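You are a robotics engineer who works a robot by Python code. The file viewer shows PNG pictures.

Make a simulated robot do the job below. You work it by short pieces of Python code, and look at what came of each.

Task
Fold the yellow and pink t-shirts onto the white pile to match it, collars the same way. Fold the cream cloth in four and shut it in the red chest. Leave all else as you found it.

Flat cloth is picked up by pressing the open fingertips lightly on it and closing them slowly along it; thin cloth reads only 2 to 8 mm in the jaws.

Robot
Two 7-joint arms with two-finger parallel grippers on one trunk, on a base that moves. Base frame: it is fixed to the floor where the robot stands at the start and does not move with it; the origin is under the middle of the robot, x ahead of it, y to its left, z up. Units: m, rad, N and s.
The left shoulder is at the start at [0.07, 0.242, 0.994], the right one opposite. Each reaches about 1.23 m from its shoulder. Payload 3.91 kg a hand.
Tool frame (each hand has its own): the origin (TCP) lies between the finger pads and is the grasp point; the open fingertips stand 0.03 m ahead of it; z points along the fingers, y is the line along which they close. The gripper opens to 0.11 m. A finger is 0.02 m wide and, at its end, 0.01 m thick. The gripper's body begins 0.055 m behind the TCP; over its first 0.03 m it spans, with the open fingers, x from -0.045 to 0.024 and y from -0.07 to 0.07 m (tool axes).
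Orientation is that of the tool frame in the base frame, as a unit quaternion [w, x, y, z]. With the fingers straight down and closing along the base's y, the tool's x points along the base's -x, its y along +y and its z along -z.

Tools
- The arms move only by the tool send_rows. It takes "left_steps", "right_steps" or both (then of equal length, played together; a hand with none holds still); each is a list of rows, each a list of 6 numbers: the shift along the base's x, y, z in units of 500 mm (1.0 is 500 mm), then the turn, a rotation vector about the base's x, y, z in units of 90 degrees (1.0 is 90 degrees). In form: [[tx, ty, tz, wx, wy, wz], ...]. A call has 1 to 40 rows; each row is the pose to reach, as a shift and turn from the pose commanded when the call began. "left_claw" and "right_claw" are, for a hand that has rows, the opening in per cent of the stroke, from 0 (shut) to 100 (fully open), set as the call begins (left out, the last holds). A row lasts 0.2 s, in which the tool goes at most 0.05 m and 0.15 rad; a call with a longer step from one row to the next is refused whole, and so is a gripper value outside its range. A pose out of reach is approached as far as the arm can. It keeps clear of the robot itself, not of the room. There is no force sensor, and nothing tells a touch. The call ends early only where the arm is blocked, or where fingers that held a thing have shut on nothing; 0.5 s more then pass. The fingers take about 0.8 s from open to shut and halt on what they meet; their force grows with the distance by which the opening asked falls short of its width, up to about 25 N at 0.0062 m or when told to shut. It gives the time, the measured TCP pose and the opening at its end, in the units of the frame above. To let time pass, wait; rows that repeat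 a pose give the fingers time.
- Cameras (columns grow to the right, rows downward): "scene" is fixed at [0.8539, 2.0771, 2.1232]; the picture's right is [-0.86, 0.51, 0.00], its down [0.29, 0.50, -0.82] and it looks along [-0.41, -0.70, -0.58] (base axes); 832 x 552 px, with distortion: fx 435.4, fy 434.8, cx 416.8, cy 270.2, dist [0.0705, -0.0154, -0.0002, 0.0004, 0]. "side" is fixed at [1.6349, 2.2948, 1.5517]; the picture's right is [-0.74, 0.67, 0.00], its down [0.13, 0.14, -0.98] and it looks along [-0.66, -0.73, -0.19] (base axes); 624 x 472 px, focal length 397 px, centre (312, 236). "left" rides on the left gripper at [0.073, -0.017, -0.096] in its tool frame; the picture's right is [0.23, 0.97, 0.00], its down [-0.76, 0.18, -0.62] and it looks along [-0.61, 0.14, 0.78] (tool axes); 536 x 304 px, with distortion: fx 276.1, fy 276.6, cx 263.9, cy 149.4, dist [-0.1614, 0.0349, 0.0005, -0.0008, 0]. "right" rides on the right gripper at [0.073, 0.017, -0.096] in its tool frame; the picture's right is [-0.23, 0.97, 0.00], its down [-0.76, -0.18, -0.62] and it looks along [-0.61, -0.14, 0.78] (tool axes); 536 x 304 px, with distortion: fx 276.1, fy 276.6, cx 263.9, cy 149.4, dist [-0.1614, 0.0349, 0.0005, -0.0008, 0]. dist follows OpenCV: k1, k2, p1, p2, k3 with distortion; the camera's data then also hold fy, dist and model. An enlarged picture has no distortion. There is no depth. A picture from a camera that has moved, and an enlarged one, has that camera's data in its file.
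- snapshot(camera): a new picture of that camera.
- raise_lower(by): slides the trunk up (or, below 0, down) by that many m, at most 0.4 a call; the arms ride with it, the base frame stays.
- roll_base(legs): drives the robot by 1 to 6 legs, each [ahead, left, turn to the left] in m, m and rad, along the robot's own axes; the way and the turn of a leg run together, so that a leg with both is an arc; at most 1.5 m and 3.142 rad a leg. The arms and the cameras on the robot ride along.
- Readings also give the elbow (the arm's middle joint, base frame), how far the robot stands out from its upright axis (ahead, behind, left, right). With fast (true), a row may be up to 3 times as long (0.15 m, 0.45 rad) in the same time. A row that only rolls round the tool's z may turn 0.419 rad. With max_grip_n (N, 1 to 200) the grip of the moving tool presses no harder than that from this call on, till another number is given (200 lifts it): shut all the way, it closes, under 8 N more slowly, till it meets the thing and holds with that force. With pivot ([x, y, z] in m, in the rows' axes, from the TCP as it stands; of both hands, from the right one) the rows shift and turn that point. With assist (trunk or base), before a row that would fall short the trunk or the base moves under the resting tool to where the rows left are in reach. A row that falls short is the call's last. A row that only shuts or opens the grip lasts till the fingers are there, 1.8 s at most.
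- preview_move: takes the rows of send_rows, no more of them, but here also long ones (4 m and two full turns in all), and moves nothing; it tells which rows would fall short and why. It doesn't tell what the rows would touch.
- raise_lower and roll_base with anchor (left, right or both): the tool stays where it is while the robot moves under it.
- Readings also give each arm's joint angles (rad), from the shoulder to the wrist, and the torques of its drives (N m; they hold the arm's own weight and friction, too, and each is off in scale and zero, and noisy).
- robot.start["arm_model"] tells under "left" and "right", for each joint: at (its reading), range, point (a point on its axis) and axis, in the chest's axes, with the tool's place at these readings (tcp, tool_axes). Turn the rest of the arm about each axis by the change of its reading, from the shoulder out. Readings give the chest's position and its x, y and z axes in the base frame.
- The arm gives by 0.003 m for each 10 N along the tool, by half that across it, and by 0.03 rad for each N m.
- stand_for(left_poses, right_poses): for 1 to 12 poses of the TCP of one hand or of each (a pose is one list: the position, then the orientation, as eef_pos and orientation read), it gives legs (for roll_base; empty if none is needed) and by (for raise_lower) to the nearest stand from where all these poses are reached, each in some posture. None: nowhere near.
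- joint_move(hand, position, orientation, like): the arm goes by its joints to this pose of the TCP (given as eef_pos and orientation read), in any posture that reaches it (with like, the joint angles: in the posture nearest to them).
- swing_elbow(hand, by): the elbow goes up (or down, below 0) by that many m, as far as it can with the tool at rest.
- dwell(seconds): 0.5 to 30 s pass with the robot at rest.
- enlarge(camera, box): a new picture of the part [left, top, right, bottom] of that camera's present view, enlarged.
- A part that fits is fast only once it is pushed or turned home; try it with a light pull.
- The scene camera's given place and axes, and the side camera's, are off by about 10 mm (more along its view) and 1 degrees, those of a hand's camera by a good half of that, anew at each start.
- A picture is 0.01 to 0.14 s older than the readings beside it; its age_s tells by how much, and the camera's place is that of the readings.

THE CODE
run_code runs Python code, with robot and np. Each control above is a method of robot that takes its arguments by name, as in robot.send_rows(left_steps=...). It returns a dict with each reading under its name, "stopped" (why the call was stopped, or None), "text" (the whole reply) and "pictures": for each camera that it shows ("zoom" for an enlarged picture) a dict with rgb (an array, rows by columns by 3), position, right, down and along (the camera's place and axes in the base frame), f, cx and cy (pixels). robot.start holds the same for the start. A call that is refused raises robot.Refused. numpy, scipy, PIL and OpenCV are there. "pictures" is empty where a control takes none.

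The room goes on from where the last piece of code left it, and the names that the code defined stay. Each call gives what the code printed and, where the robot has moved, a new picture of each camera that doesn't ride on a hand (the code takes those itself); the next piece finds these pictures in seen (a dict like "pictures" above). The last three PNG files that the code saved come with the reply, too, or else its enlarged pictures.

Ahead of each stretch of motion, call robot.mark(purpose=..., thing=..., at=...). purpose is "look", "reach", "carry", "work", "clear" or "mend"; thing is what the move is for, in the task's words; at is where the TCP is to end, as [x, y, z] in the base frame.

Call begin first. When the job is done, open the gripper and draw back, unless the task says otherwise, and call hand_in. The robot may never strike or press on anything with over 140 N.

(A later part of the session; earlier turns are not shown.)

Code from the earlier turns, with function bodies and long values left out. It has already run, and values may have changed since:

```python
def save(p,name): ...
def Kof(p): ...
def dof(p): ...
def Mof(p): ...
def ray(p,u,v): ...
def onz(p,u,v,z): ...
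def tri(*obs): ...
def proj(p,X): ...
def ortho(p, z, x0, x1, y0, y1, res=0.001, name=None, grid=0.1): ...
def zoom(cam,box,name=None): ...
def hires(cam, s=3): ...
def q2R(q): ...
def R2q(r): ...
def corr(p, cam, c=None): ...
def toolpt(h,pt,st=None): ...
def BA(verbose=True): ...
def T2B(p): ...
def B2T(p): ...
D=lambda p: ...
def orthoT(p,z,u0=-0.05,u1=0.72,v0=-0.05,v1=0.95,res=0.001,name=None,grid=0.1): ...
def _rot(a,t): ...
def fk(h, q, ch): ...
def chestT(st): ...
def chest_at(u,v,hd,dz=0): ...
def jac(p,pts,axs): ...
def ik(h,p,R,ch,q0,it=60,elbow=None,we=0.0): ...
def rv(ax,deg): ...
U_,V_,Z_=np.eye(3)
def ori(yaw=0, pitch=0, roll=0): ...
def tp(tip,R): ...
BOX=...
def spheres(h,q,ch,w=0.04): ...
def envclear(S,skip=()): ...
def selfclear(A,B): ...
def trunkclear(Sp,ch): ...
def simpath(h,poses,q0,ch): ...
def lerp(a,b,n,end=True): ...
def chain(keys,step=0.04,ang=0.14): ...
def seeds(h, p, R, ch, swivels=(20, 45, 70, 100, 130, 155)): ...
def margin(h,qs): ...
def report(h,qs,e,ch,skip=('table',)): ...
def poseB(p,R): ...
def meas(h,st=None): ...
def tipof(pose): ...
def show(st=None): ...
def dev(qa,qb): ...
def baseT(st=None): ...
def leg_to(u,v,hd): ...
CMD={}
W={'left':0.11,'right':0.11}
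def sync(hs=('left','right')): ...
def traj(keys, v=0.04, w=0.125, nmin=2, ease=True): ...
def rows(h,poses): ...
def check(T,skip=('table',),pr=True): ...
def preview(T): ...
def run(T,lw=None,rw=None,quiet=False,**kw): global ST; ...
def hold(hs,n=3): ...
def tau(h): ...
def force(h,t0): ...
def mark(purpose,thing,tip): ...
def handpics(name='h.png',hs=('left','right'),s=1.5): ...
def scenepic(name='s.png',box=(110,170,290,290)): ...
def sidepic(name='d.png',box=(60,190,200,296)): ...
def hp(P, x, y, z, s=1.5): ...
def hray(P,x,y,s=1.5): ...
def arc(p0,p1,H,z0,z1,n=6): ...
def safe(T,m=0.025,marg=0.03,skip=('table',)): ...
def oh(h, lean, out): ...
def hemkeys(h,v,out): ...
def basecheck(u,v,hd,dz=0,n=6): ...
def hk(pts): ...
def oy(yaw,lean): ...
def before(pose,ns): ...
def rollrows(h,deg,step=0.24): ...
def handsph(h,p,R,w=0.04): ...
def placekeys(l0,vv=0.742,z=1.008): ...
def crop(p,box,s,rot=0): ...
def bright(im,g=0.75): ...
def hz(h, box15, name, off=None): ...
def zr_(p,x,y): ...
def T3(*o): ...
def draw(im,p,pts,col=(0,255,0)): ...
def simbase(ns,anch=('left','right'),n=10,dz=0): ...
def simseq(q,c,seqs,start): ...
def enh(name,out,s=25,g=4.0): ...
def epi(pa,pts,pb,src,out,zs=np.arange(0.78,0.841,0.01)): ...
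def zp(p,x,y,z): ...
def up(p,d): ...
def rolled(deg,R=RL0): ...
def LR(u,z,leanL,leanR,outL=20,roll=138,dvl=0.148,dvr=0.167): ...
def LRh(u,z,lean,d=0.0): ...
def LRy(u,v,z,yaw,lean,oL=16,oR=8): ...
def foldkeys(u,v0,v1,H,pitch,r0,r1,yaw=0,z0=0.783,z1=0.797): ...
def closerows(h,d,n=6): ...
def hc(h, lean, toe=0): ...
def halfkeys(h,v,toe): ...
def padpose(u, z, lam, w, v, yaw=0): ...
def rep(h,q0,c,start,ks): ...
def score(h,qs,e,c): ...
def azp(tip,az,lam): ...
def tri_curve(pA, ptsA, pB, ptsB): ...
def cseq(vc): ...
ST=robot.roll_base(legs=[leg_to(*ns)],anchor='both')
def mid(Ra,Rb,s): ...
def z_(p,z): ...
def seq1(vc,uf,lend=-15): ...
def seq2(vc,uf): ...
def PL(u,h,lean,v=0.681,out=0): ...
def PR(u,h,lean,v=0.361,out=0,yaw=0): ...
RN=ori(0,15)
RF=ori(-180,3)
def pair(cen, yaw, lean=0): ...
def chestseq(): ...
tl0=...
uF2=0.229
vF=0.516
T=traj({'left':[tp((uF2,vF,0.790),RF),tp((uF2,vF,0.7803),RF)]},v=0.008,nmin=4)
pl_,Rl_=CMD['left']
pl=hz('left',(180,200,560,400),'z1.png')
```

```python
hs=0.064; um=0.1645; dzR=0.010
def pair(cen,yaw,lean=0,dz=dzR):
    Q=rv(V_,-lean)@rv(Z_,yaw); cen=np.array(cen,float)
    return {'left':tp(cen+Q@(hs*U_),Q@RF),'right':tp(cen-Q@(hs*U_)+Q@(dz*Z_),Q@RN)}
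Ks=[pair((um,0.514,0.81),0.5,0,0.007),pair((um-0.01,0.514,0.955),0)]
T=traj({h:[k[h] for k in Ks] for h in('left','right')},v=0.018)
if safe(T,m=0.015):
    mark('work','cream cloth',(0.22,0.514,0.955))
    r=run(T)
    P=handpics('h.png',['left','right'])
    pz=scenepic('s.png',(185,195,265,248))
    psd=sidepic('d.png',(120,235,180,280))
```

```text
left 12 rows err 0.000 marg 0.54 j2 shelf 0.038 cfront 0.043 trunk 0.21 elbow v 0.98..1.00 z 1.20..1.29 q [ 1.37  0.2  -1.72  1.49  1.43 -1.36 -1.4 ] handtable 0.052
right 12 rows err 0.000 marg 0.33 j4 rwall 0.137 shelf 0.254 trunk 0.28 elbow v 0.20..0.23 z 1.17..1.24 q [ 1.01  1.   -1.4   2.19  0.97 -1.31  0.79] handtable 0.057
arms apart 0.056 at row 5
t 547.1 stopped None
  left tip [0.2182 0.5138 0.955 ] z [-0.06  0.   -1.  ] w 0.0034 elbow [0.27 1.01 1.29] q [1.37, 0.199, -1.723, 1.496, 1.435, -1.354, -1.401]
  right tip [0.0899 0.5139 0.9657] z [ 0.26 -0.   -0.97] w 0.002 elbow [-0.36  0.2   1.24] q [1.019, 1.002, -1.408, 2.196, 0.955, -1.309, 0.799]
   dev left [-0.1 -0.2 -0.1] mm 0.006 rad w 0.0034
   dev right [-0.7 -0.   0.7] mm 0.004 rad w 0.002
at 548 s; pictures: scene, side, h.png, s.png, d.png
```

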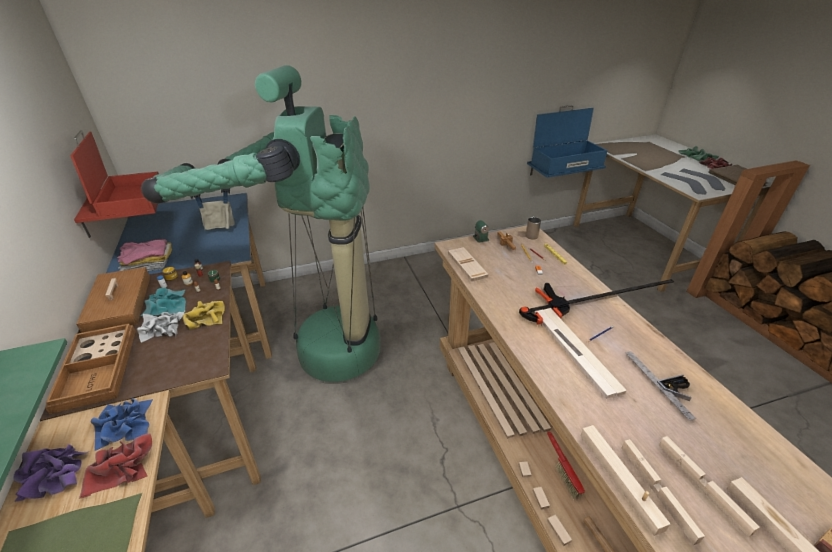

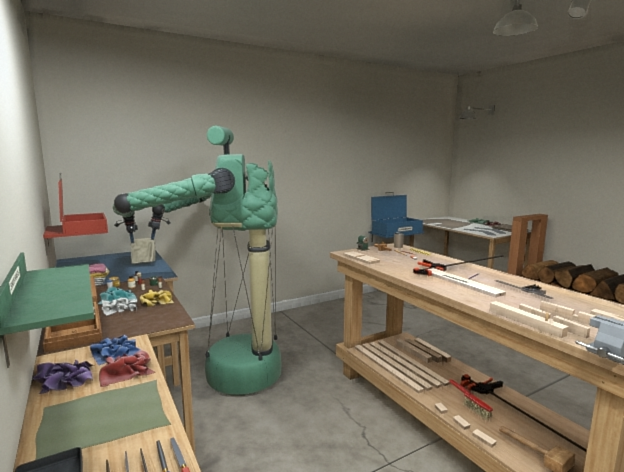

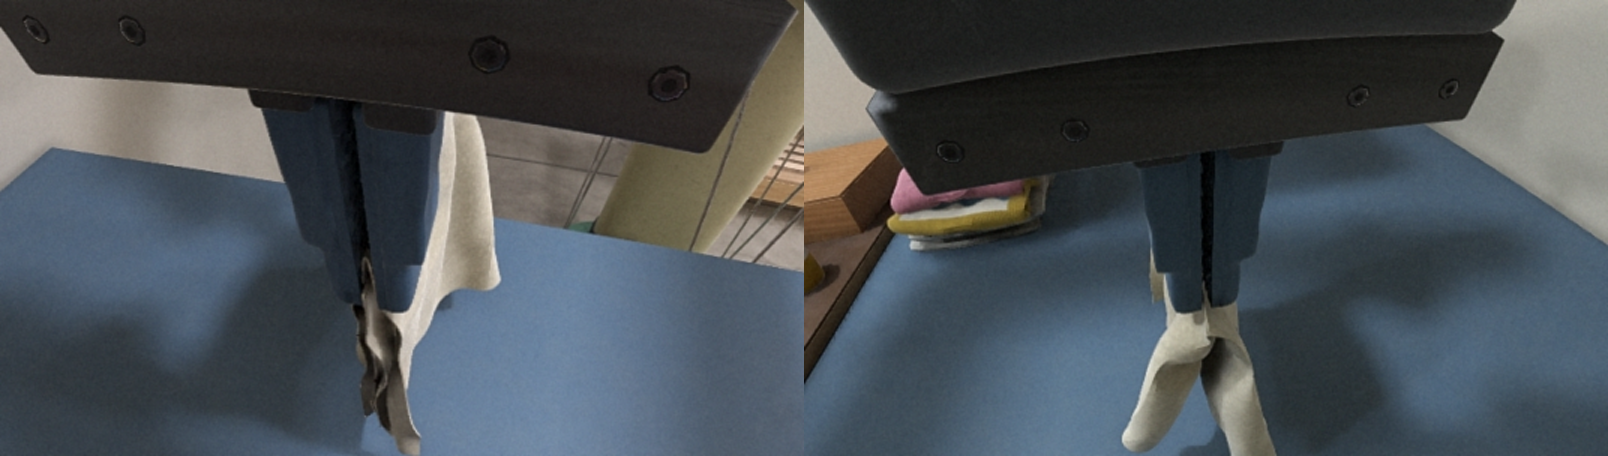

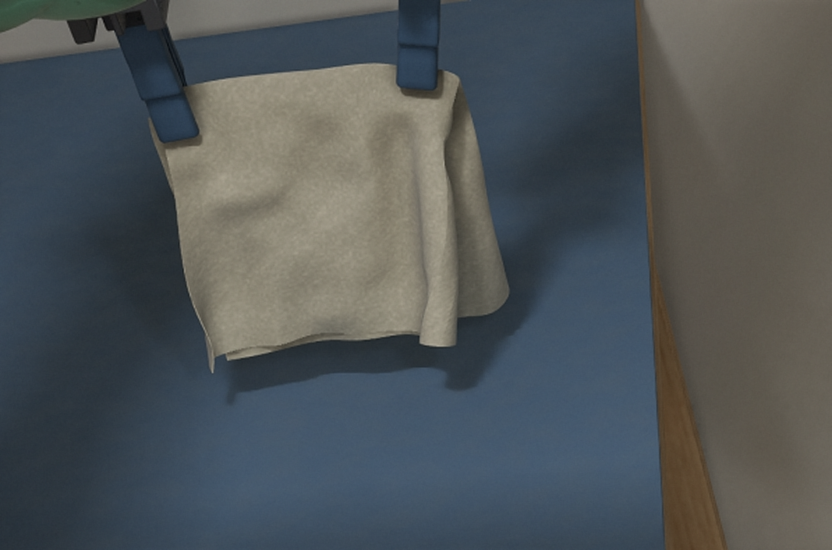

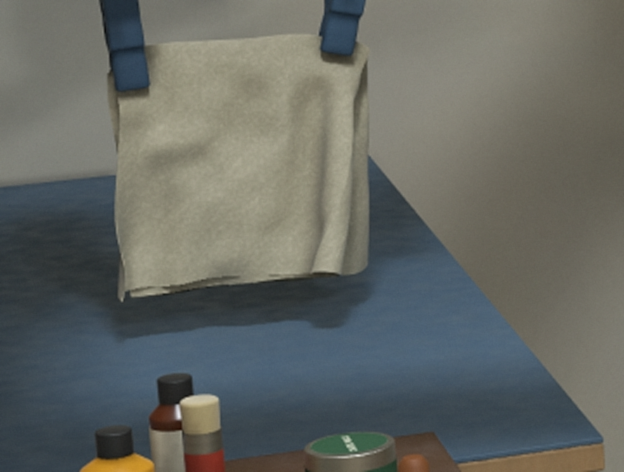

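```python
vch=0.64
Ks=[pair((0.165,0.55,1.10),30,4),pair((0.21,0.61,1.28),72,20),pair((0.33,vch,1.35),90,42)]
T=traj({h:[k[h] for k in Ks] for h in('left','right')},v=0.03,w=0.09)
if safe(T,m=0.02):
    mark('carry','cream cloth',tipof(Ks[-1]['left']))
    r=run(T)
    P=handpics('h.png',['left','right'])
    pz=scenepic('s.png',(65,120,205,230))
    psd=sidepic('d.png',(35,160,145,245))
```

```text
left 23 rows err 0.000 marg 0.29 j6 shelf 0.042 cfront 0.045 trunk 0.23 elbow v 1.01..1.21 z 1.29..1.52 q [ 1.82  0.57 -1.62  2.04  1.08 -1.71  0.24] handtable 0.230
right 23 rows err 0.000 marg 0.27 j4 rwall 0.117 cfront 0.226 trunk 0.29 elbow v 0.18..0.22 z 1.24..1.37 q [ 1.46  0.76 -1.19  1.95  1.32 -1.16 -0.9 ] handtable 0.238
arms apart 0.055 at row 3
t 554.4 stopped None
  left tip [0.3297 0.7034 1.35  ] z [ 0.67 -0.05 -0.74] w 0.0034 elbow [0.29 1.21 1.52] q [1.831, 0.569, -1.623, 2.046, 1.08, -1.716, 0.25]
  right tip [0.3227 0.5761 1.3586] z [ 0.65  0.26 -0.72] w 0.0018 elbow [-0.2   0.22  1.37] q [1.466, 0.775, -1.197, 1.963, 1.319, -1.154, -0.888]
   dev left [-0.2 -0.6  0. ] mm 0.003 rad w 0.0034
   dev right [-0.7  0.1  1.1] mm 0.005 rad w 0.0018
at 555 s; pictures: scene, side, h.png, s.png, d.png
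```

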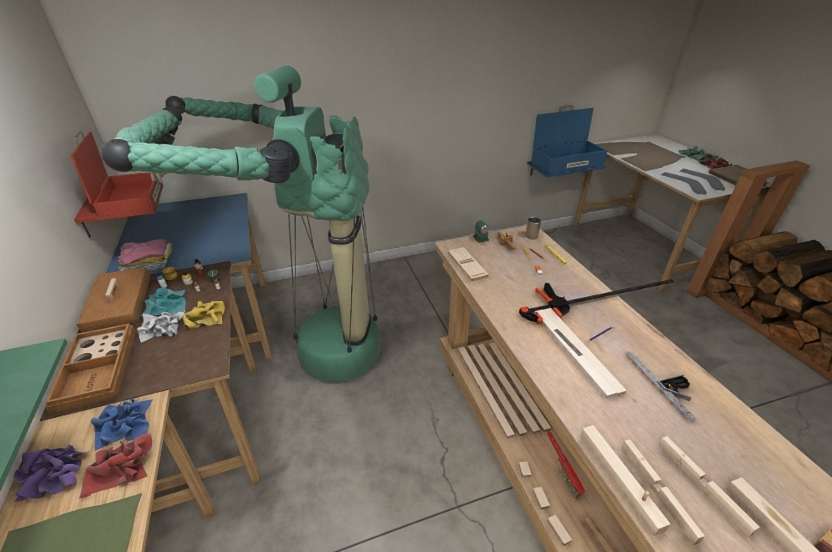

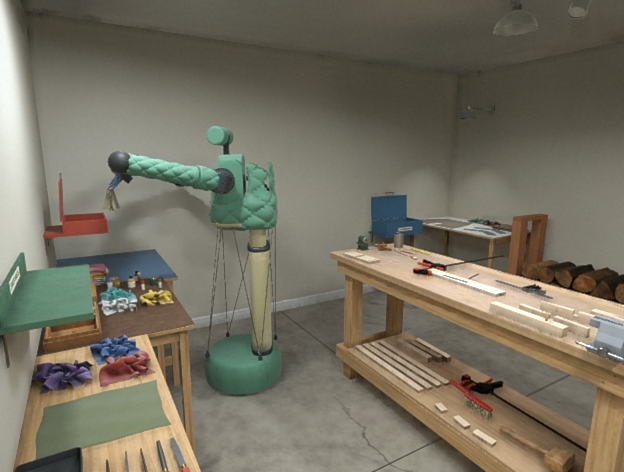

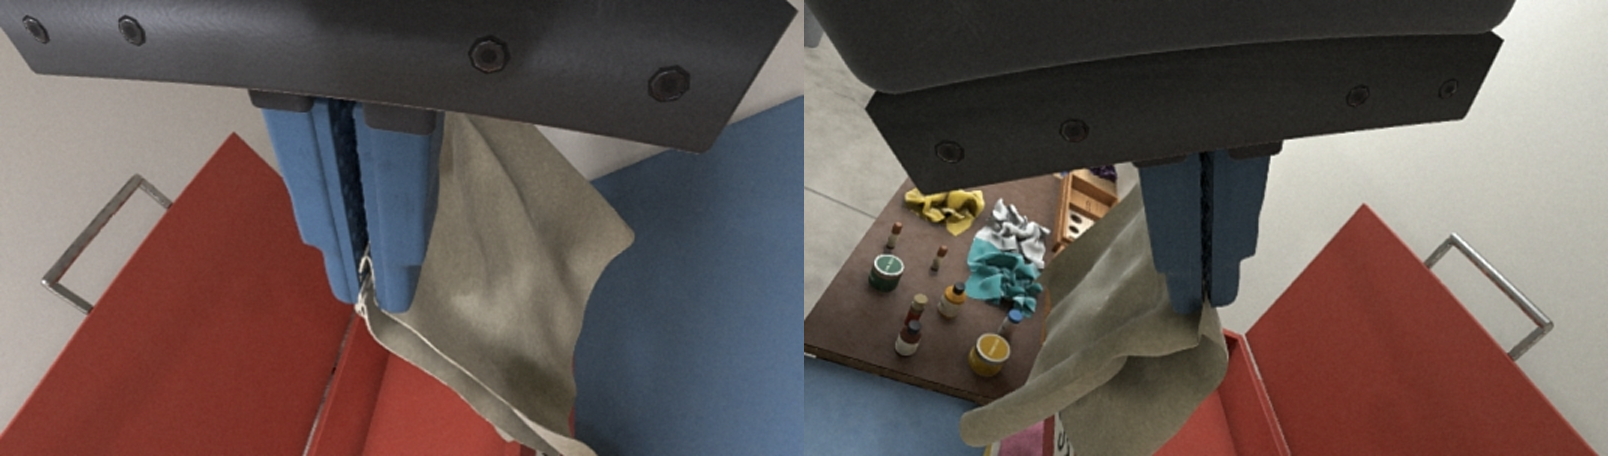

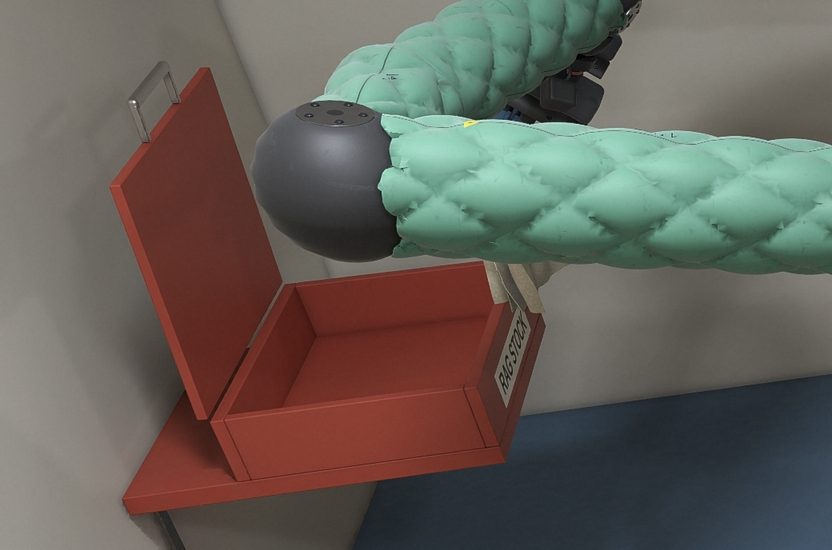

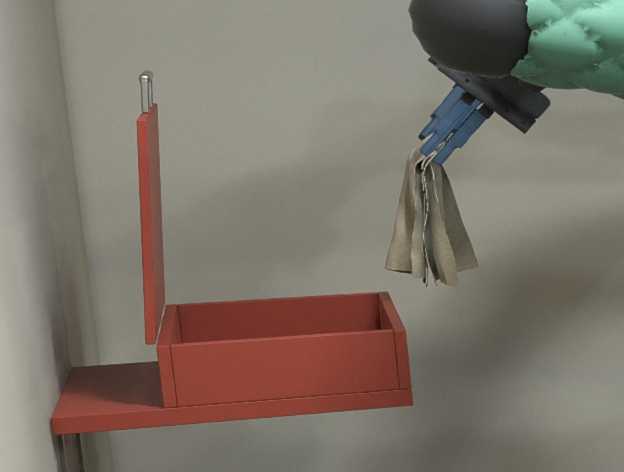

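```python
print('lid top right inner'); T3(hray(P,234,132),(pz,210,68))
print('lid top left inner'); T3(hray(P,1364,204),(pz,120,186))
print('handle right'); T3(hray(P,138,180),hray(P,1549,325),(pz,163,66))
print('handle left'); T3(hray(P,47,283),hray(P,1454,238),(pz,132,102))
print('back left outer'); T3(hray(P,1243,334),(pz,211,421))
pz2=scenepic('s2.png',(70,165,170,231))
psd2=sidepic('d2.png',(52,200,116,248))
```

```text
lid top right inner
[0.5887 0.4682 1.4014] [0.001 0.001]
lid top left inner
[0.5895 0.8016 1.4013] [0.0003 0.0003]
handle right
[0.5917 0.5794 1.4389] [0.0019 0.0014 0.0007]
handle left
[0.5912 0.6914 1.4394] [0.0016 0.0007 0.0016]
back left outer
[0.602  0.8048 1.1727] [0.0006 0.0006]
at 556 s; pictures: s2.png, d2.png
```

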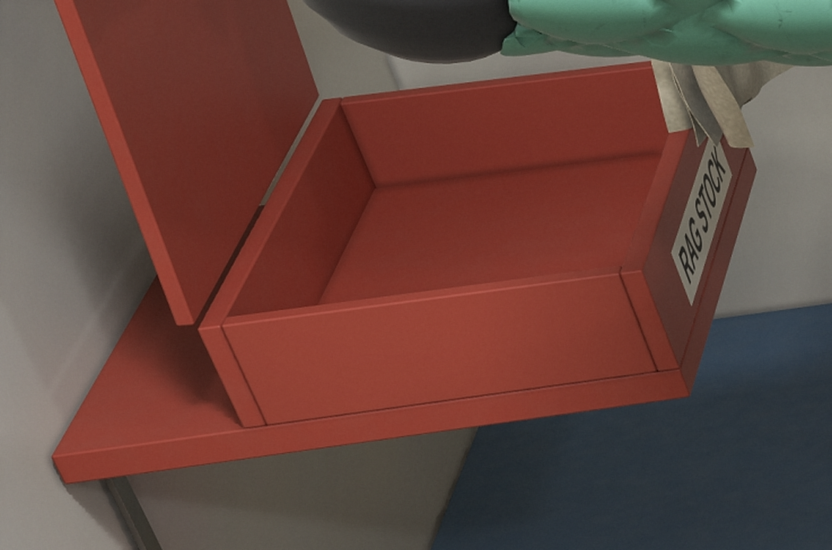

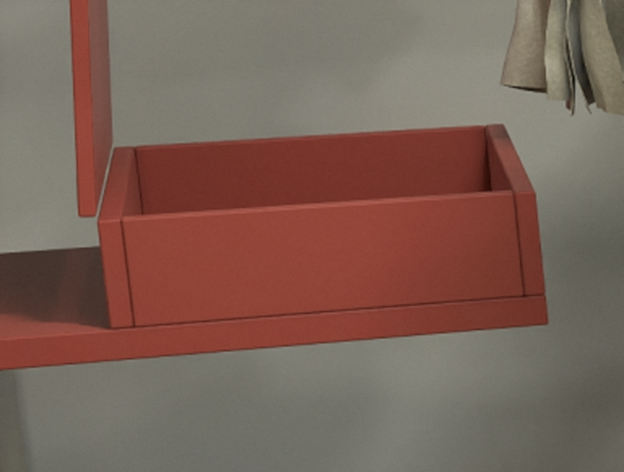

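```python
def onv(p,x,y,v):
    d=p['along']+(x-p['cx'])/p['f']*p['right']+(y-p['cy'])/p['f']*p['down']
    o=B2T(np.array(p['position'])); e=B2T(np.array(p['position'])+d); t=(v-o[1])/(e[1]-o[1]); return np.round(o+t*(e-o),4)
print('scene on v=.803: back-left top outer',onv(pz2,198,329,0.803),'inner',onv(pz2,222,326,0.803),'front-left top outer',onv(pz2,640,270,0.803),'inner',onv(pz2,620,272,0.803),'bottom',onv(pz2,244,426,0.803),onv(pz2,680,369,0.803))
print('side on v=.803',onv(psd2,98,222,0.803),onv(psd2,121,220,0.803),onv(psd2,513,194,0.803),onv(psd2,535,193,0.803),onv(psd2,110,328,0.803),onv(psd2,545,295,0.803),'lid',onv(psd2,79,216,0.803),onv(psd2,95,216,0.803))
print('scene z=1.172',[np.round(B2T(onz(pz2,x,y,1.172)),4) for x,y in [(198,329),(640,270),(322,99),(340,100),(340,106),(245,316)]])
print('floor corner on v=.479',onv(pz2,376,187,0.479),onv(pz2,341,106,0.479),onv(pz2,655,153,0.479))
print('cloth',[onv(psd,x,y,v) for x,y,v in [(386,268,0.555),(479,266,0.555),(427,286,0.715),(457,285,0.70),(424,165,0.704)]])
```

```text
scene on v=.803: back-left top outer [0.6035 0.803  1.1705] inner [0.5915 0.803  1.1704] front-left top outer [0.3747 0.803  1.1715] inner [0.3852 0.803  1.1719] bottom [0.6031 0.803  1.1079] [0.3737 0.803  1.1064]
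side on v=.803 [0.6024 0.803  1.1709] [0.5909 0.803  1.1712] [0.3854 0.803  1.1712] [0.3733 0.803  1.1709] [0.6029 0.803  1.1076] [0.3734 0.803  1.107 ] lid [0.6115 0.803  1.1752] [0.6036 0.803  1.1746]
scene z=1.172 [array([0.6022, 0.8066, 1.172 ]), array([0.3744, 0.8042, 1.172 ]), array([0.6035, 0.467 , 1.172 ]), array([0.5923, 0.4725, 1.172 ]), array([0.5903, 0.4831, 1.172 ]), array([0.5805, 0.7968, 1.172 ])]
floor corner on v=.479 [0.5906 0.479  1.1142] [0.591  0.479  1.1704] [0.4266 0.479  1.1141]
cloth [array([0.3767, 0.555 , 1.2113]), array([0.2781, 0.555 , 1.2077]), array([0.344 , 0.715 , 1.2073]), array([0.3128, 0.7   , 1.2046]), array([0.3349, 0.704 , 1.3411])]
at 556 s; pictures: none, as the robot has not moved
```

```python
BOX['shelf']=([0.372,0.466,1.079],[0.70,0.807,1.114])
BOX['cfront']=([0.373,0.467,1.1],[0.386,0.805,1.172]); BOX['cback']=([0.590,0.467,1.1],[0.604,0.805,1.172])
BOX['cright']=([0.373,0.467,1.1],[0.604,0.480,1.172]); BOX['cleft']=([0.373,0.791,1.1],[0.604,0.805,1.172])
BOX['lid']=([0.597,0.467,1.172],[0.615,0.805,1.28]); BOX['lid2']=([0.587,0.467,1.28],[0.615,0.805,1.446])
vch=0.642
def pair2(u,z,lean,du=0.0,dz=0.0):
    Q=rv(V_,-lean)@rv(Z_,90)
    return {'left':tp((u,vch+hs,z),Q@RF),'right':tp((u+du,vch-hs,z+dz),Q@RN)}
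Ka=[pair2(0.303,1.30,30,-0.004,0.009),pair2(0.305,1.24,16,0,0.009),pair2(0.355,1.205,6,0.003,0.007),pair2(0.412,1.185,2,0.006,0.004),pair2(0.455,1.148,2,0.008,0.002)]
Kb=[pair2(0.495,1.135,4,0.008,0.002),pair2(0.526,1.130,8,0.008,0.002)]
T=traj({h:[k[h] for k in Ka+Kb] for h in('left','right')},v=0.022,w=0.09)
print(safe(T,m=0.004))
for h in T:
    print(h,[(k,round(min(envclear(handsph(h,p,R,0.004))[k] for p,R in T[h]),3)) for k in('cfront','lid','lid2','cback','cleft','cright','shelf')])
```

```text
left 20 rows err 0.000 marg 0.29 j6 lid 0.029 lid2 0.029 trunk 0.27 elbow v 1.19..1.22 z 1.38..1.51 q [ 1.53  0.55 -1.59  1.41  1.41 -1.44 -0.28] handtable 0.392
right 20 rows err 0.000 marg 0.47 j6 lid 0.020 lid2 0.021 trunk 0.24 elbow v 0.22..0.40 z 1.33..1.37 q [ 1.43  0.26 -1.38  1.01  1.58 -1.41 -1.28] handtable 0.392
arms apart 0.058 at row 18
True
left [('cfront', np.float64(0.049)), ('lid', np.float64(0.025)), ('lid2', np.float64(0.028)), ('cback', np.float64(0.052)), ('cleft', np.float64(0.064)), ('cright', np.float64(0.188)), ('shelf', np.float64(0.058))]
right [('cfront', np.float64(0.055)), ('lid', np.float64(0.017)), ('lid2', np.float64(0.02)), ('cback', np.float64(0.044)), ('cleft', np.float64(0.2)), ('cright', np.float64(0.047)), ('shelf', np.float64(0.058))]
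at 556 s; pictures: scene, side
```

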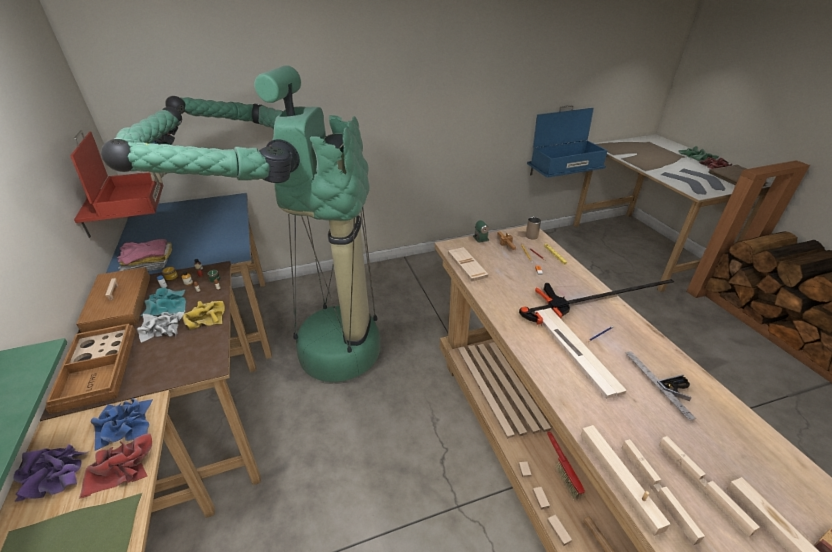

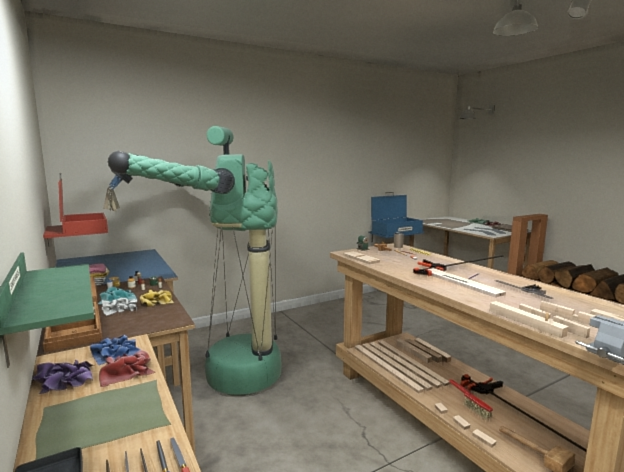

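```python
T=traj({h:[k[h] for k in Ka] for h in('left','right')},v=0.022,w=0.09)
if safe(T,m=0.004):
    mark('carry','cream cloth',(0.526,vch+hs,1.13))
    r=run(T)
    P=handpics('h.png',['left','right'])
    pz=scenepic('s.png',(70,150,190,230))
    psd=sidepic('d.png',(45,180,130,245))
```

```text
left 16 rows err 0.000 marg 0.29 j6 cfront 0.038 cleft 0.074 trunk 0.27 elbow v 1.21..1.22 z 1.38..1.51 q [ 1.53  0.58 -1.56  1.54  1.51 -1.5  -0.19] handtable 0.412
right 16 rows err 0.000 marg 0.47 j6 cfront 0.046 cright 0.073 trunk 0.25 elbow v 0.22..0.36 z 1.34..1.37 q [ 1.43  0.36 -1.39  1.21  1.63 -1.51 -1.16] handtable 0.412
arms apart 0.058 at row 13
t 560.4 stopped None
  left tip [0.4547 0.7055 1.148 ] z [ 0.04 -0.06 -1.  ] w 0.0032 elbow [0.3  1.21 1.38] q [1.529, 0.581, -1.555, 1.552, 1.497, -1.496, -0.183]
  right tip [0.4625 0.5781 1.1509] z [ 0.04  0.26 -0.97] w 0.002 elbow [-0.03  0.36  1.33] q [1.422, 0.368, -1.365, 1.23, 1.602, -1.518, -1.154]
   dev left [-0.5 -0.5 -0. ] mm 0.007 rad w 0.0032
   dev right [-0.5  0.2  0.9] mm 0.005 rad w 0.002
at 560 s; pictures: scene, side, h.png, s.png, d.png
```

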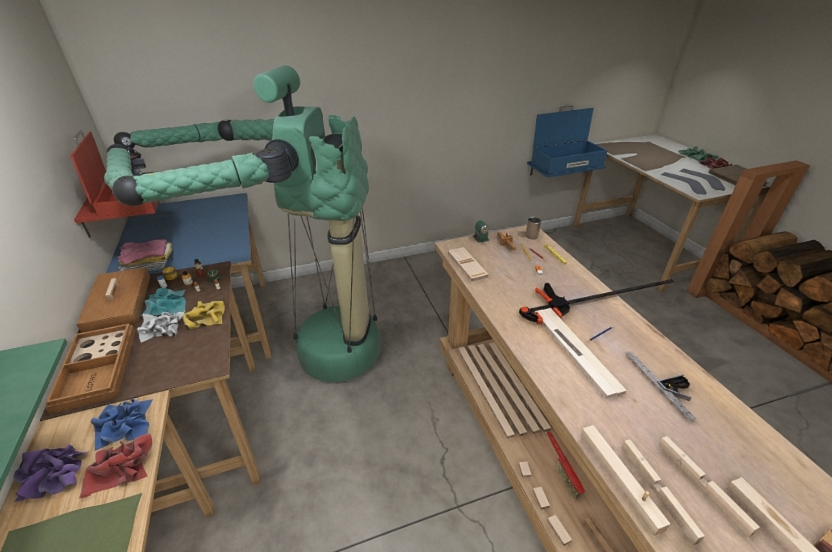

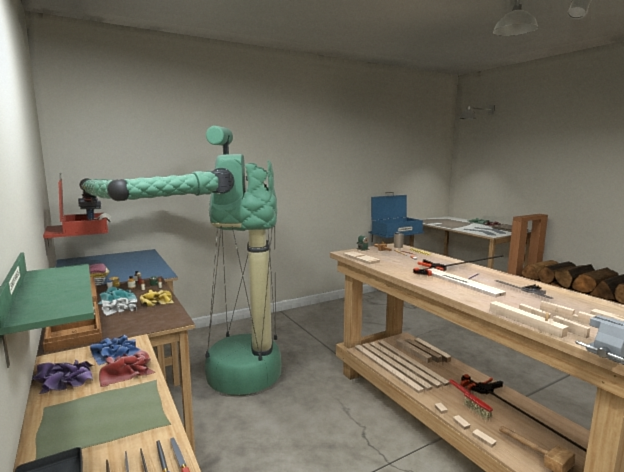

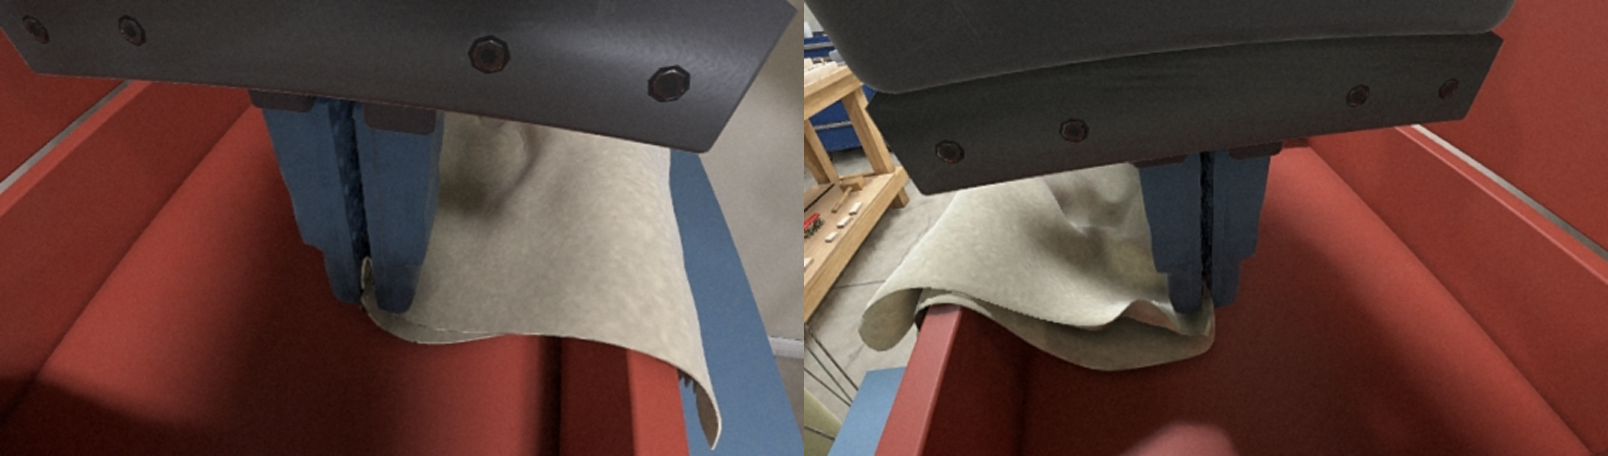

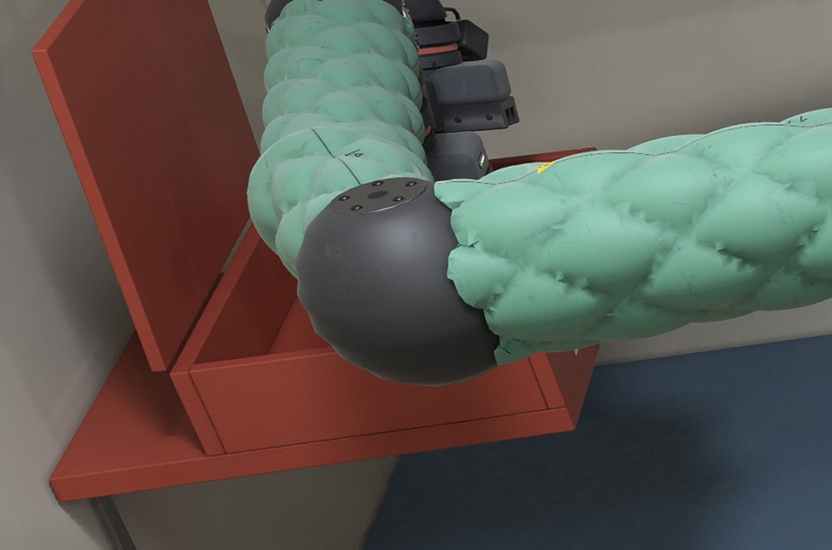

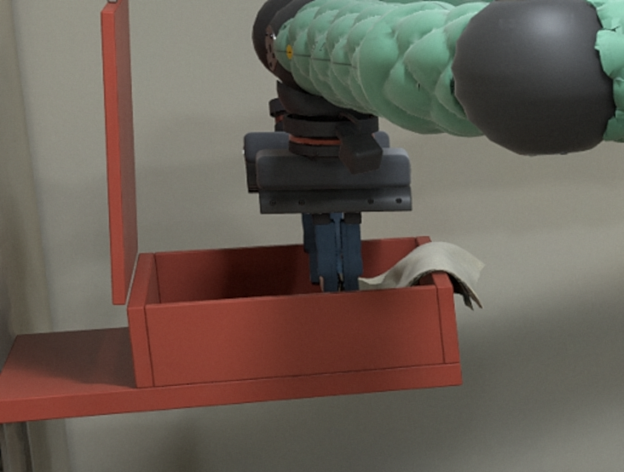

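```python
Kb=[pair2(0.495,1.134,3,0.008,0.002),pair2(0.532,1.130,7,0.008,0.002)]
T=traj({h:[k[h] for k in Kb] for h in('left','right')},v=0.014,w=0.09)
if safe(T,m=0.004):
    r=run(T)
    P=handpics('h.png',['left','right'])
    psd=sidepic('d.png',(45,180,130,245))
```

```text
left 8 rows err 0.000 marg 0.51 j6 lid 0.021 lid2 0.021 trunk 0.28 elbow v 1.19..1.20 z 1.37..1.38 q [ 1.52  0.54 -1.58  1.39  1.43 -1.44 -0.3 ] handtable 0.393
right 8 rows err 0.000 marg 0.49 j6 lid 0.011 lid2 0.013 trunk 0.24 elbow v 0.36..0.41 z 1.33..1.33 q [ 1.42  0.24 -1.36  0.98  1.57 -1.43 -1.3 ] handtable 0.393
arms apart 0.056 at row 7
t 562.5 stopped None
  left tip [0.5315 0.7053 1.13  ] z [ 0.13 -0.06 -0.99] w 0.0032 elbow [0.3  1.19 1.38] q [1.525, 0.546, -1.578, 1.398, 1.422, -1.435, -0.288]
  right tip [0.5402 0.5784 1.1328] z [ 0.12  0.26 -0.96] w 0.0018 elbow [0.01 0.41 1.33] q [1.428, 0.244, -1.368, 0.993, 1.567, -1.429, -1.29]
   dev left [-0.6 -0.5 -0. ] mm 0.009 rad w 0.0032
   dev right [0.1 0.5 0.8] mm 0.005 rad w 0.0018
at 562 s; pictures: scene, side, h.png, d.png
```

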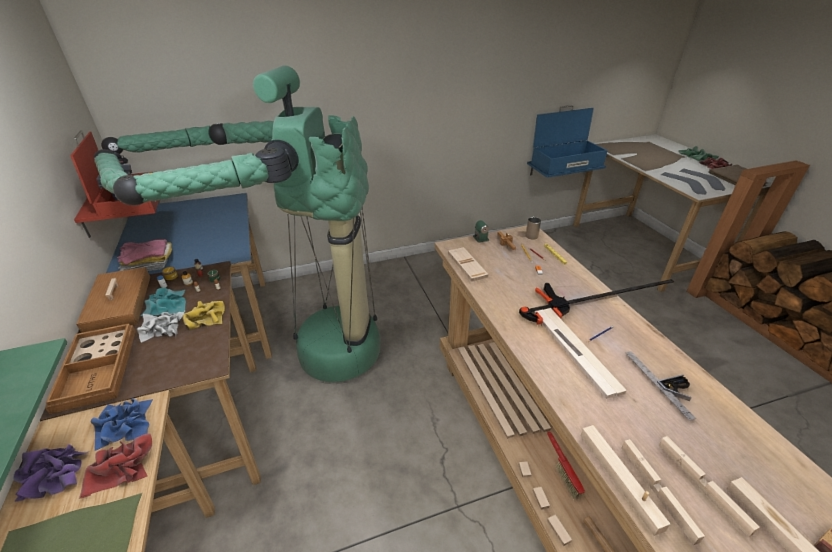

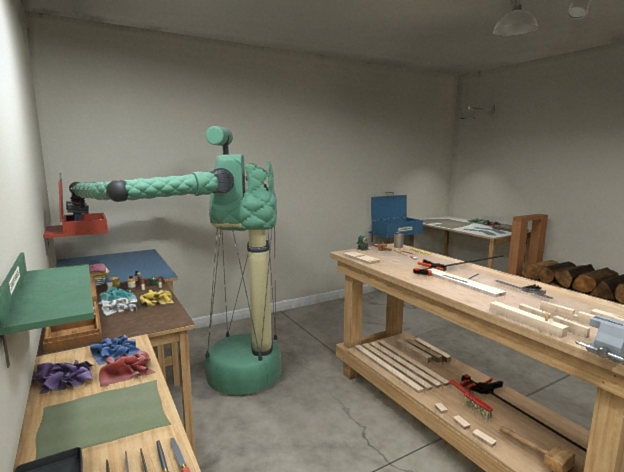

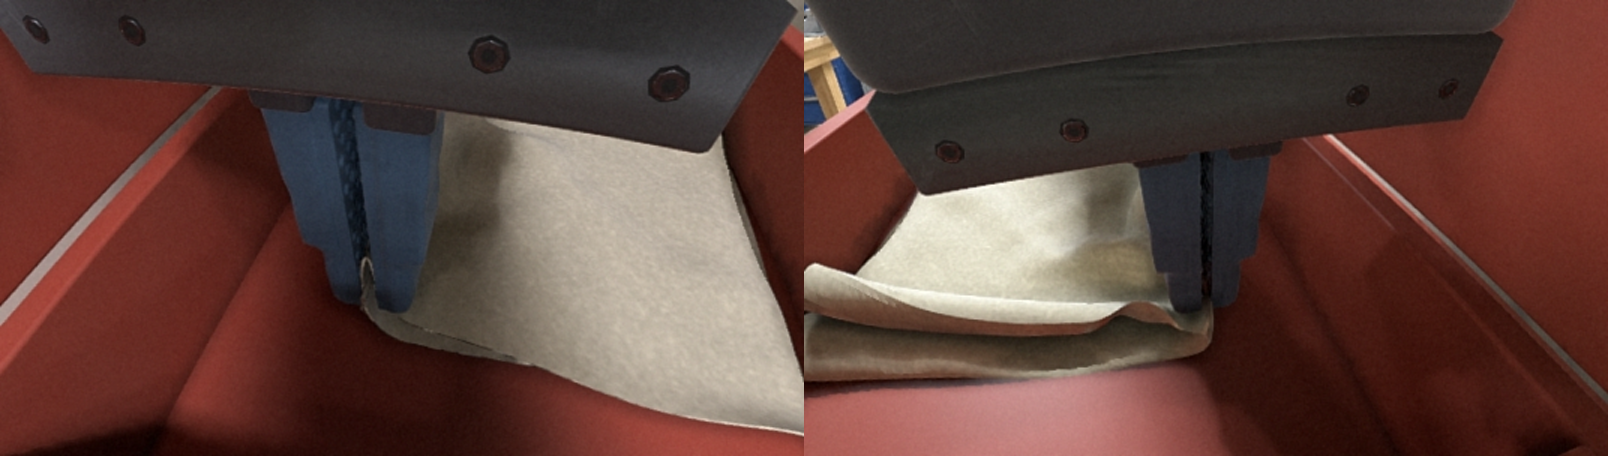

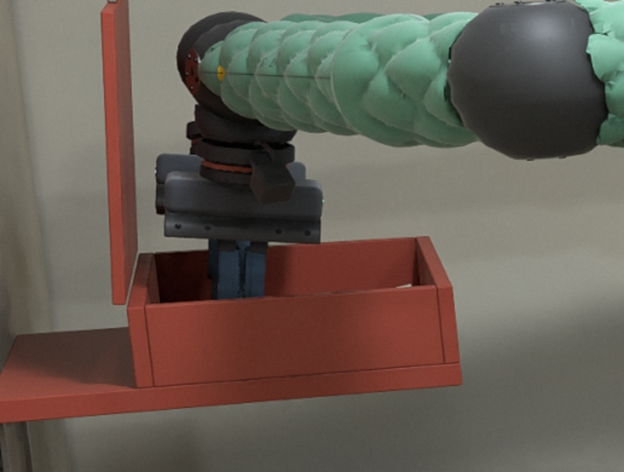

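```python
print(onv(psd,411,285,0.556),onv(psd,396,287,0.556))
print(T3(hray(P,815,265),(psd,410,285)))
print('left ends',hp(P,725,165,1.118),hp(P,765,275,1.118),hp(P,800,365,1.118),'on z',hp(P,800,432,1.118), hp(P,680,420,1.118))
print('right cam ends',hp(P,915,195,1.118),hp(P,860,272,1.118),hp(P,806,380,1.118),hp(P,1000,378,1.116))
```

```text
[0.3957 0.556  1.1405] [0.4077 0.556  1.1395]
[0.3973 0.5928 1.146 ] [0.0004 0.0004]
[0.3973 0.5928 1.146 ]
left ends [0.3933 0.6128 1.118 ] [0.3967 0.6766 1.118 ] [0.3965 0.7115 1.118 ] on z [0.4038 0.7324 1.118 ] [0.4375 0.7324 1.118 ]
right cam ends [0.3919 0.6926 1.118 ] [0.3892 0.623  1.118 ] [0.3945 0.5633 1.118 ] [0.4654 0.5593 1.116 ]
at 562 s; pictures: none, as the robot has not moved
```

```python
k=pair2(0.535,1.126,8,0.007,0.003)
T=traj({h:[k[h]] for h in k},v=0.01,nmin=2)
if safe(T,m=0.004):
    r=run(T,quiet=True)
    mark('clear','cream cloth',(0.52,vch+hs,1.20))
    Ks=[pair2(0.537,1.130,8,0.005,0.002),pair2(0.538,1.150,8,0.004,0.0),pair2(0.532,1.175,8,0.003,0)]
    T=traj({h:[k[h] for k in Ks] for h in('left','right')},v=0.01,nmin=7)
    if safe(T,m=0.004):
        r=run(T,lw=0.04,rw=0.04)
        P=handpics('h.png',['left','right'])
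```

```text
left 3 rows err 0.000 marg 0.57 j6 lid 0.019 lid2 0.021 trunk 0.28 elbow v 1.19..1.19 z 1.37..1.37 q [ 1.52  0.54 -1.58  1.39  1.41 -1.43 -0.29] handtable 0.388
right 3 rows err 0.000 marg 0.58 j6 lid 0.011 lid2 0.013 trunk 0.24 elbow v 0.41..0.41 z 1.33..1.33 q [ 1.42  0.25 -1.36  0.99  1.57 -1.41 -1.29] handtable 0.389
arms apart 0.055 at row 1
   dev left [-0.1 -0.3  0.6] mm 0.005 rad w 0.0032
   dev right [-0.1  0.6  0.9] mm 0.003 rad w 0.0018
left 8 rows err 0.000 marg 0.52 j6 lid2 0.010 lid 0.015 trunk 0.28 elbow v 1.19..1.19 z 1.37..1.40 q [ 1.57  0.55 -1.56  1.4   1.44 -1.48 -0.29] handtable 0.391
right 8 rows err 0.000 marg 0.55 j6 lid2 0.008 lid 0.012 trunk 0.24 elbow v 0.40..0.41 z 1.33..1.35 q [ 1.46  0.26 -1.35  1.03  1.58 -1.46 -1.27] handtable 0.392
arms apart 0.058 at row 5
t 565.3 stopped None
  left tip [0.5322 0.706  1.1748] z [ 0.14 -0.06 -0.99] w 0.0403 elbow [0.3  1.19 1.4 ] q [1.566, 0.552, -1.562, 1.412, 1.435, -1.475, -0.284]
  right tip [0.5354 0.5781 1.1752] z [ 0.14  0.26 -0.96] w 0.0398 elbow [0.01 0.4  1.36] q [1.464, 0.265, -1.363, 1.033, 1.587, -1.447, -1.264]
   dev left [ 0.1  0.1 -0.3] mm 0.006 rad w 0.0403
   dev right [0.4 0.1 0.2] mm 0.001 rad w 0.0398
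at 565 s; pictures: scene, side, h.png
```

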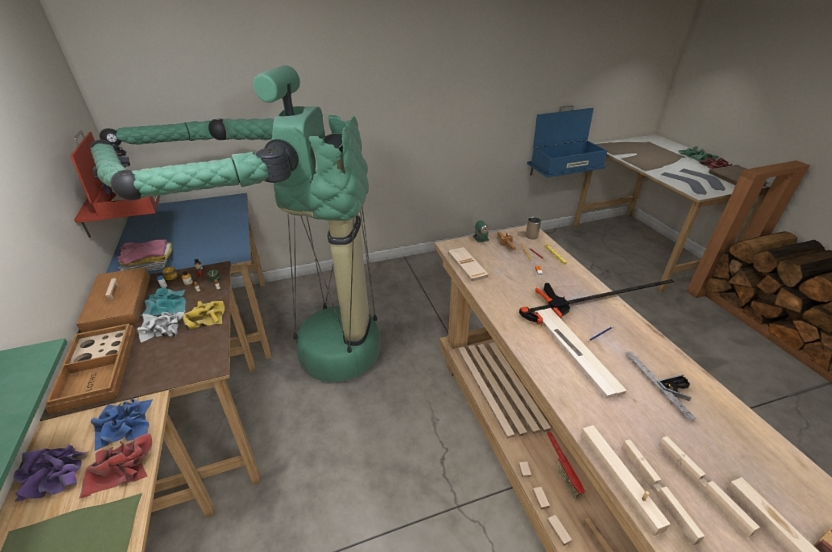

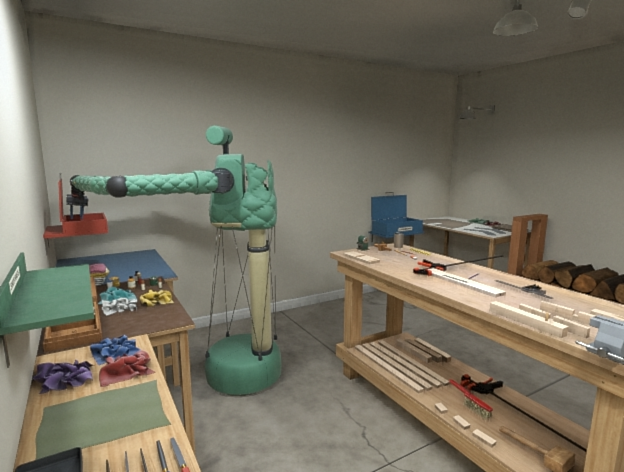

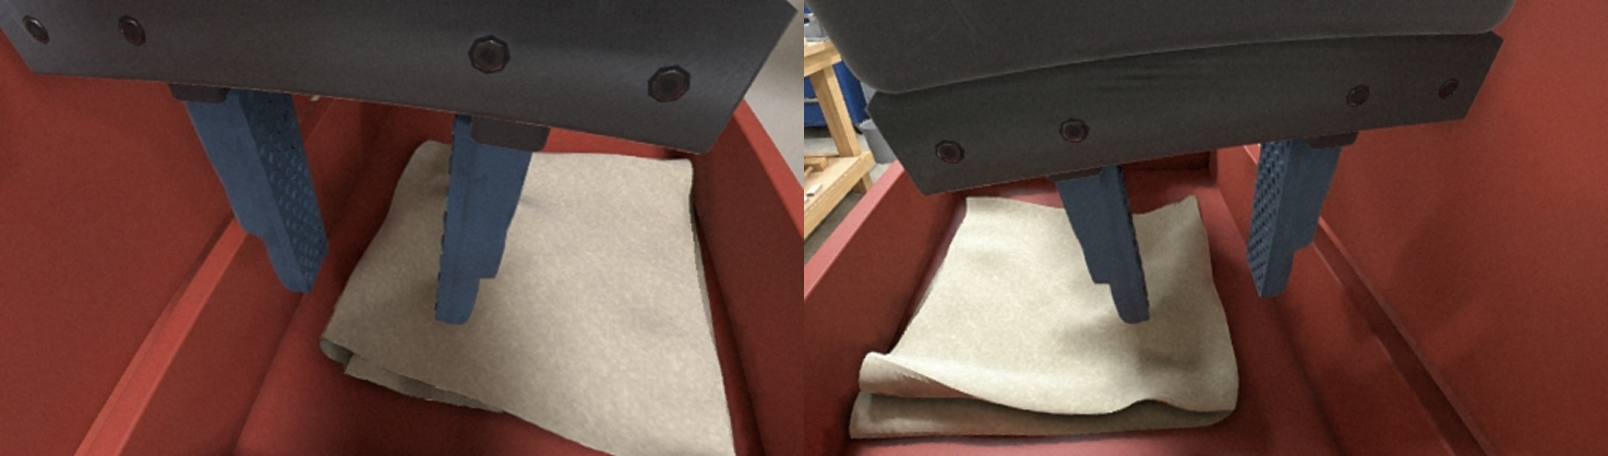

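```python
print('corners',hp(P,320,345,1.122),hp(P,735,455,1.118),hp(P,690,160,1.135),hp(P,425,142,1.125),hp(P,851,437,1.116),hp(P,968,197,1.118),hp(P,1197,196,1.125),hp(P,1237,405,1.122))
HG=np.array([0.604,0.635,1.172]); BAR=np.array([0.5915,0.635,1.439])
def barpos(th): return HG+rv(V_,-th)@(BAR-HG)
print(barpos(86.2))
def lidpose(h,th,lean,out,dep=0.014):
    R=oh(h,lean,out); return tp(barpos(th)+dep*R[:,2],R)
c=chestT(ST); q0={h:np.array(ST[h+'_joint angles']) for h in('left','right')}
BOXsave=dict(BOX)
for h in('left','right'):
  for l0,l1,out in [(25,111,10),(35,100,15),(25,111,25),(40,90,25)]:
    pre=lidpose(h,0,l0,out,-0.035)
    Ks=[tp((0.49,tipof(CMD[h])[1],1.27),oh(h,15,out/2)),tp((0.50,0.635,1.47),oh(h,l0,out)),pre]
    print(h,l0,l1,out); q1=simseq(q0,c,{h:Ks},CMD)
    BOX.pop('lid');BOX.pop('lid2')
    Kl=[lidpose(h,th,l0+(l1-l0)*th/86.2,out) for th in np.linspace(0,86.2,9)]
    simseq(q1,c,{h:Kl},{h:pre}); BOX.update(BOXsave)
```

```text
corners [0.5674 0.7075 1.122 ] [0.4005 0.7278 1.118 ] [0.393  0.5766 1.135 ] [0.5497 0.5587 1.125 ] [0.3857 0.5646 1.116 ] [0.3937 0.7578 1.118 ] [0.568  0.7294 1.125 ] [0.5511 0.5572 1.122 ]
[0.3368 0.635  1.1772]
left 25 111 10
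   left err 0.000 marg 0.44 j6 lid2 0.010 lid 0.019 trunk 0.25 elbow v 1.13..1.21 z 1.39..1.54 q [ 1.83  0.42 -1.48  1.23  1.37 -1.52 -0.39]
   apart 0.113
   left err 0.014 marg 0.02 j6 cfront 0.053 shelf 0.056 trunk 0.25 elbow v 1.05..1.17 z 1.39..1.53 q [ 1.59  0.28 -2.2   1.87 -0.34 -1.99  0.43]
   apart 0.181
left 35 100 15
   left err 0.000 marg 0.53 j6 lid2 0.010 lid 0.019 trunk 0.26 elbow v 1.17..1.22 z 1.39..1.53 q [ 1.81  0.49 -1.48  1.39  1.23 -1.39 -0.32]
   apart 0.109
   left err 0.000 marg 0.16 j6 cfront 0.059 shelf 0.064 trunk 0.26 elbow v 1.09..1.19 z 1.39..1.52 q [ 1.59  0.35 -2.12  1.95 -0.25 -1.85  0.43]
   apart 0.174
left 25 111 25
   left err 0.000 marg 0.53 j6 lid2 0.010 lid 0.019 trunk 0.27 elbow v 1.18..1.24 z 1.39..1.50 q [ 1.75  0.53 -1.38  1.34  1.41 -1.32 -0.42]
   apart 0.126
   left err 0.000 marg 0.32 j6 cfront 0.050 shelf 0.053 trunk 0.26 elbow v 1.14..1.22 z 1.34..1.49 q [ 1.48  0.45 -2.06  1.94 -0.61 -1.68  0.28]
   apart 0.189
left 40 90 25
   left err 0.000 marg 0.53 j6 lid2 0.010 lid 0.019 trunk 0.27 elbow v 1.18..1.24 z 1.39..1.50 q [ 1.76  0.58 -1.44  1.5   1.16 -1.21 -0.33]
   apart 0.115
   left err 0.000 marg 0.44 j6 cfront 0.061 shelf 0.070 trunk 0.27 elbow v 1.17..1.22 z 1.34..1.49 q [ 1.47  0.5  -1.92  2.02 -0.27 -1.57  0.31]
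   apart 0.175
right 25 111 10
   right err 0.000 marg 0.54 j6 lid2 0.007 lid 0.016 trunk 0.23 elbow v 0.35..0.44 z 1.35..1.50 q [ 1.73  0.18 -1.28  0.99  1.53 -1.45 -1.21]
   apart 0.096
   right err 0.000 marg 0.45 j4 cfront 0.053 shelf 0.056 trunk 0.15 elbow v 0.25..0.45 z 0.96..1.50 q [ 0.43  0.45 -0.71  1.94 -1.03 -0.22 -0.03]
   apart 0.187
right 35 100 15
   right err 0.000 marg 0.56 j6 lid2 0.007 lid 0.016 trunk 0.24 elbow v 0.34..0.40 z 1.35..1.47 q [ 1.67  0.28 -1.23  1.15  1.49 -1.28 -1.2 ]
   apart 0.090
   right err 0.000 marg 0.46 j4 cfront 0.059 shelf 0.064 trunk 0.20 elbow v 0.25..0.42 z 1.03..1.47 q [ 0.58  0.59 -0.85  1.98 -0.39 -0.31 -0.45]
   apart 0.181
right 25 111 25
   right err 0.000 marg 0.56 j6 lid2 0.007 lid 0.016 trunk 0.23 elbow v 0.35..0.43 z 1.35..1.47 q [ 1.67  0.2  -1.17  0.93  1.69 -1.42 -1.34]
   apart 0.108
   right err 0.000 marg 0.52 j4 cfront 0.050 shelf 0.053 trunk 0.18 elbow v 0.25..0.45 z 1.00..1.47 q [ 0.51  0.54 -0.75  1.88  0.07  0.07 -1.04]
   apart 0.187
right 40 90 25
   right err 0.000 marg 0.56 j6 lid2 0.007 lid 0.016 trunk 0.24 elbow v 0.33..0.40 z 1.35..1.43 q [ 1.59  0.31 -1.15  1.17  1.58 -1.18 -1.32]
   apart 0.095
   right err 0.000 marg 0.50 j4 cfront 0.061 shelf 0.070 trunk 0.24 elbow v 0.25..0.40 z 1.09..1.43 q [ 0.73  0.69 -0.96  1.98  0.32 -0.27 -0.92]
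   apart 0.176
at 565 s; pictures: none, as the robot has not moved
```

```python
sync(); show()
print(BOX)
print(CMD, W)
```

```text
t 565.3 stopped None
  left tip [0.5322 0.706  1.1748] z [ 0.14 -0.06 -0.99] w 0.0403 elbow [0.3  1.19 1.4 ] q [1.566, 0.552, -1.562, 1.412, 1.435, -1.475, -0.284]
  right tip [0.5354 0.5781 1.1752] z [ 0.14  0.26 -0.96] w 0.0398 elbow [0.01 0.4  1.36] q [1.464, 0.265, -1.363, 1.033, 1.587, -1.447, -1.264]
{'table': ([0, 0, 0.75], [0.7, 0.892, 0.78]), 'rwall': ([-3, -1, 0], [3, -0.012, 3]), 'bwall': ([0.695, -1, 0], [2, 3, 3]), 'brown': ([0.095, 0.887, 0.76], [0.7, 1.8, 0.798]), 'bottles': ([0.13, 0.915, 0.79], [0.42, 1.2, 0.875]), 'wbox': ([0.45, 0.89, 0.79], [0.7, 1.3, 0.91]), 'bench': ([-1.7, 1.2, 0], [-0.95, 3, 1.0]), 'pile': ([0.385, 0.655, 0.78], [0.62, 0.83, 0.9]), 'shelf': ([0.372, 0.466, 1.079], [0.7, 0.807, 1.114]), 'cfront': ([0.373, 0.467, 1.1], [0.386, 0.805, 1.172]), 'cback': ([0.59, 0.467, 1.1], [0.604, 0.805, 1.172]), 'cright': ([0.373, 0.467, 1.1], [0.604, 0.48, 1.172]), 'cleft': ([0.373, 0.791, 1.1], [0.604, 0.805, 1.172]), 'lid': ([0.597, 0.467, 1.172], [0.615, 0.805, 1.28]), 'lid2': ([0.587, 0.467, 1.28], [0.615, 0.805, 1.446])}
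{'left': (array([0.5279, 0.7077, 1.2044]), array([[ 0.0032,  0.9898,  0.1423],
       [ 0.9985,  0.0047, -0.0553],
       [-0.0554,  0.1423, -0.9883]])), 'right': (array([0.5313, 0.5703, 1.2039]), array([[ 0.0356, -0.9901,  0.1355],
       [-0.9661,  0.0007,  0.2583],
       [-0.2558, -0.1401, -0.9565]]))} {'left': 0.04, 'right': 0.04}
at 565 s; pictures: none, as the robot has not moved
```

```python
P=handpics('h.png',['left','right'])
scenepic('s.png',(65,110,205,230))
sidepic('d.png',(35,150,145,245))
```

```text
at 565 s; pictures: h.png, s.png, d.png
```

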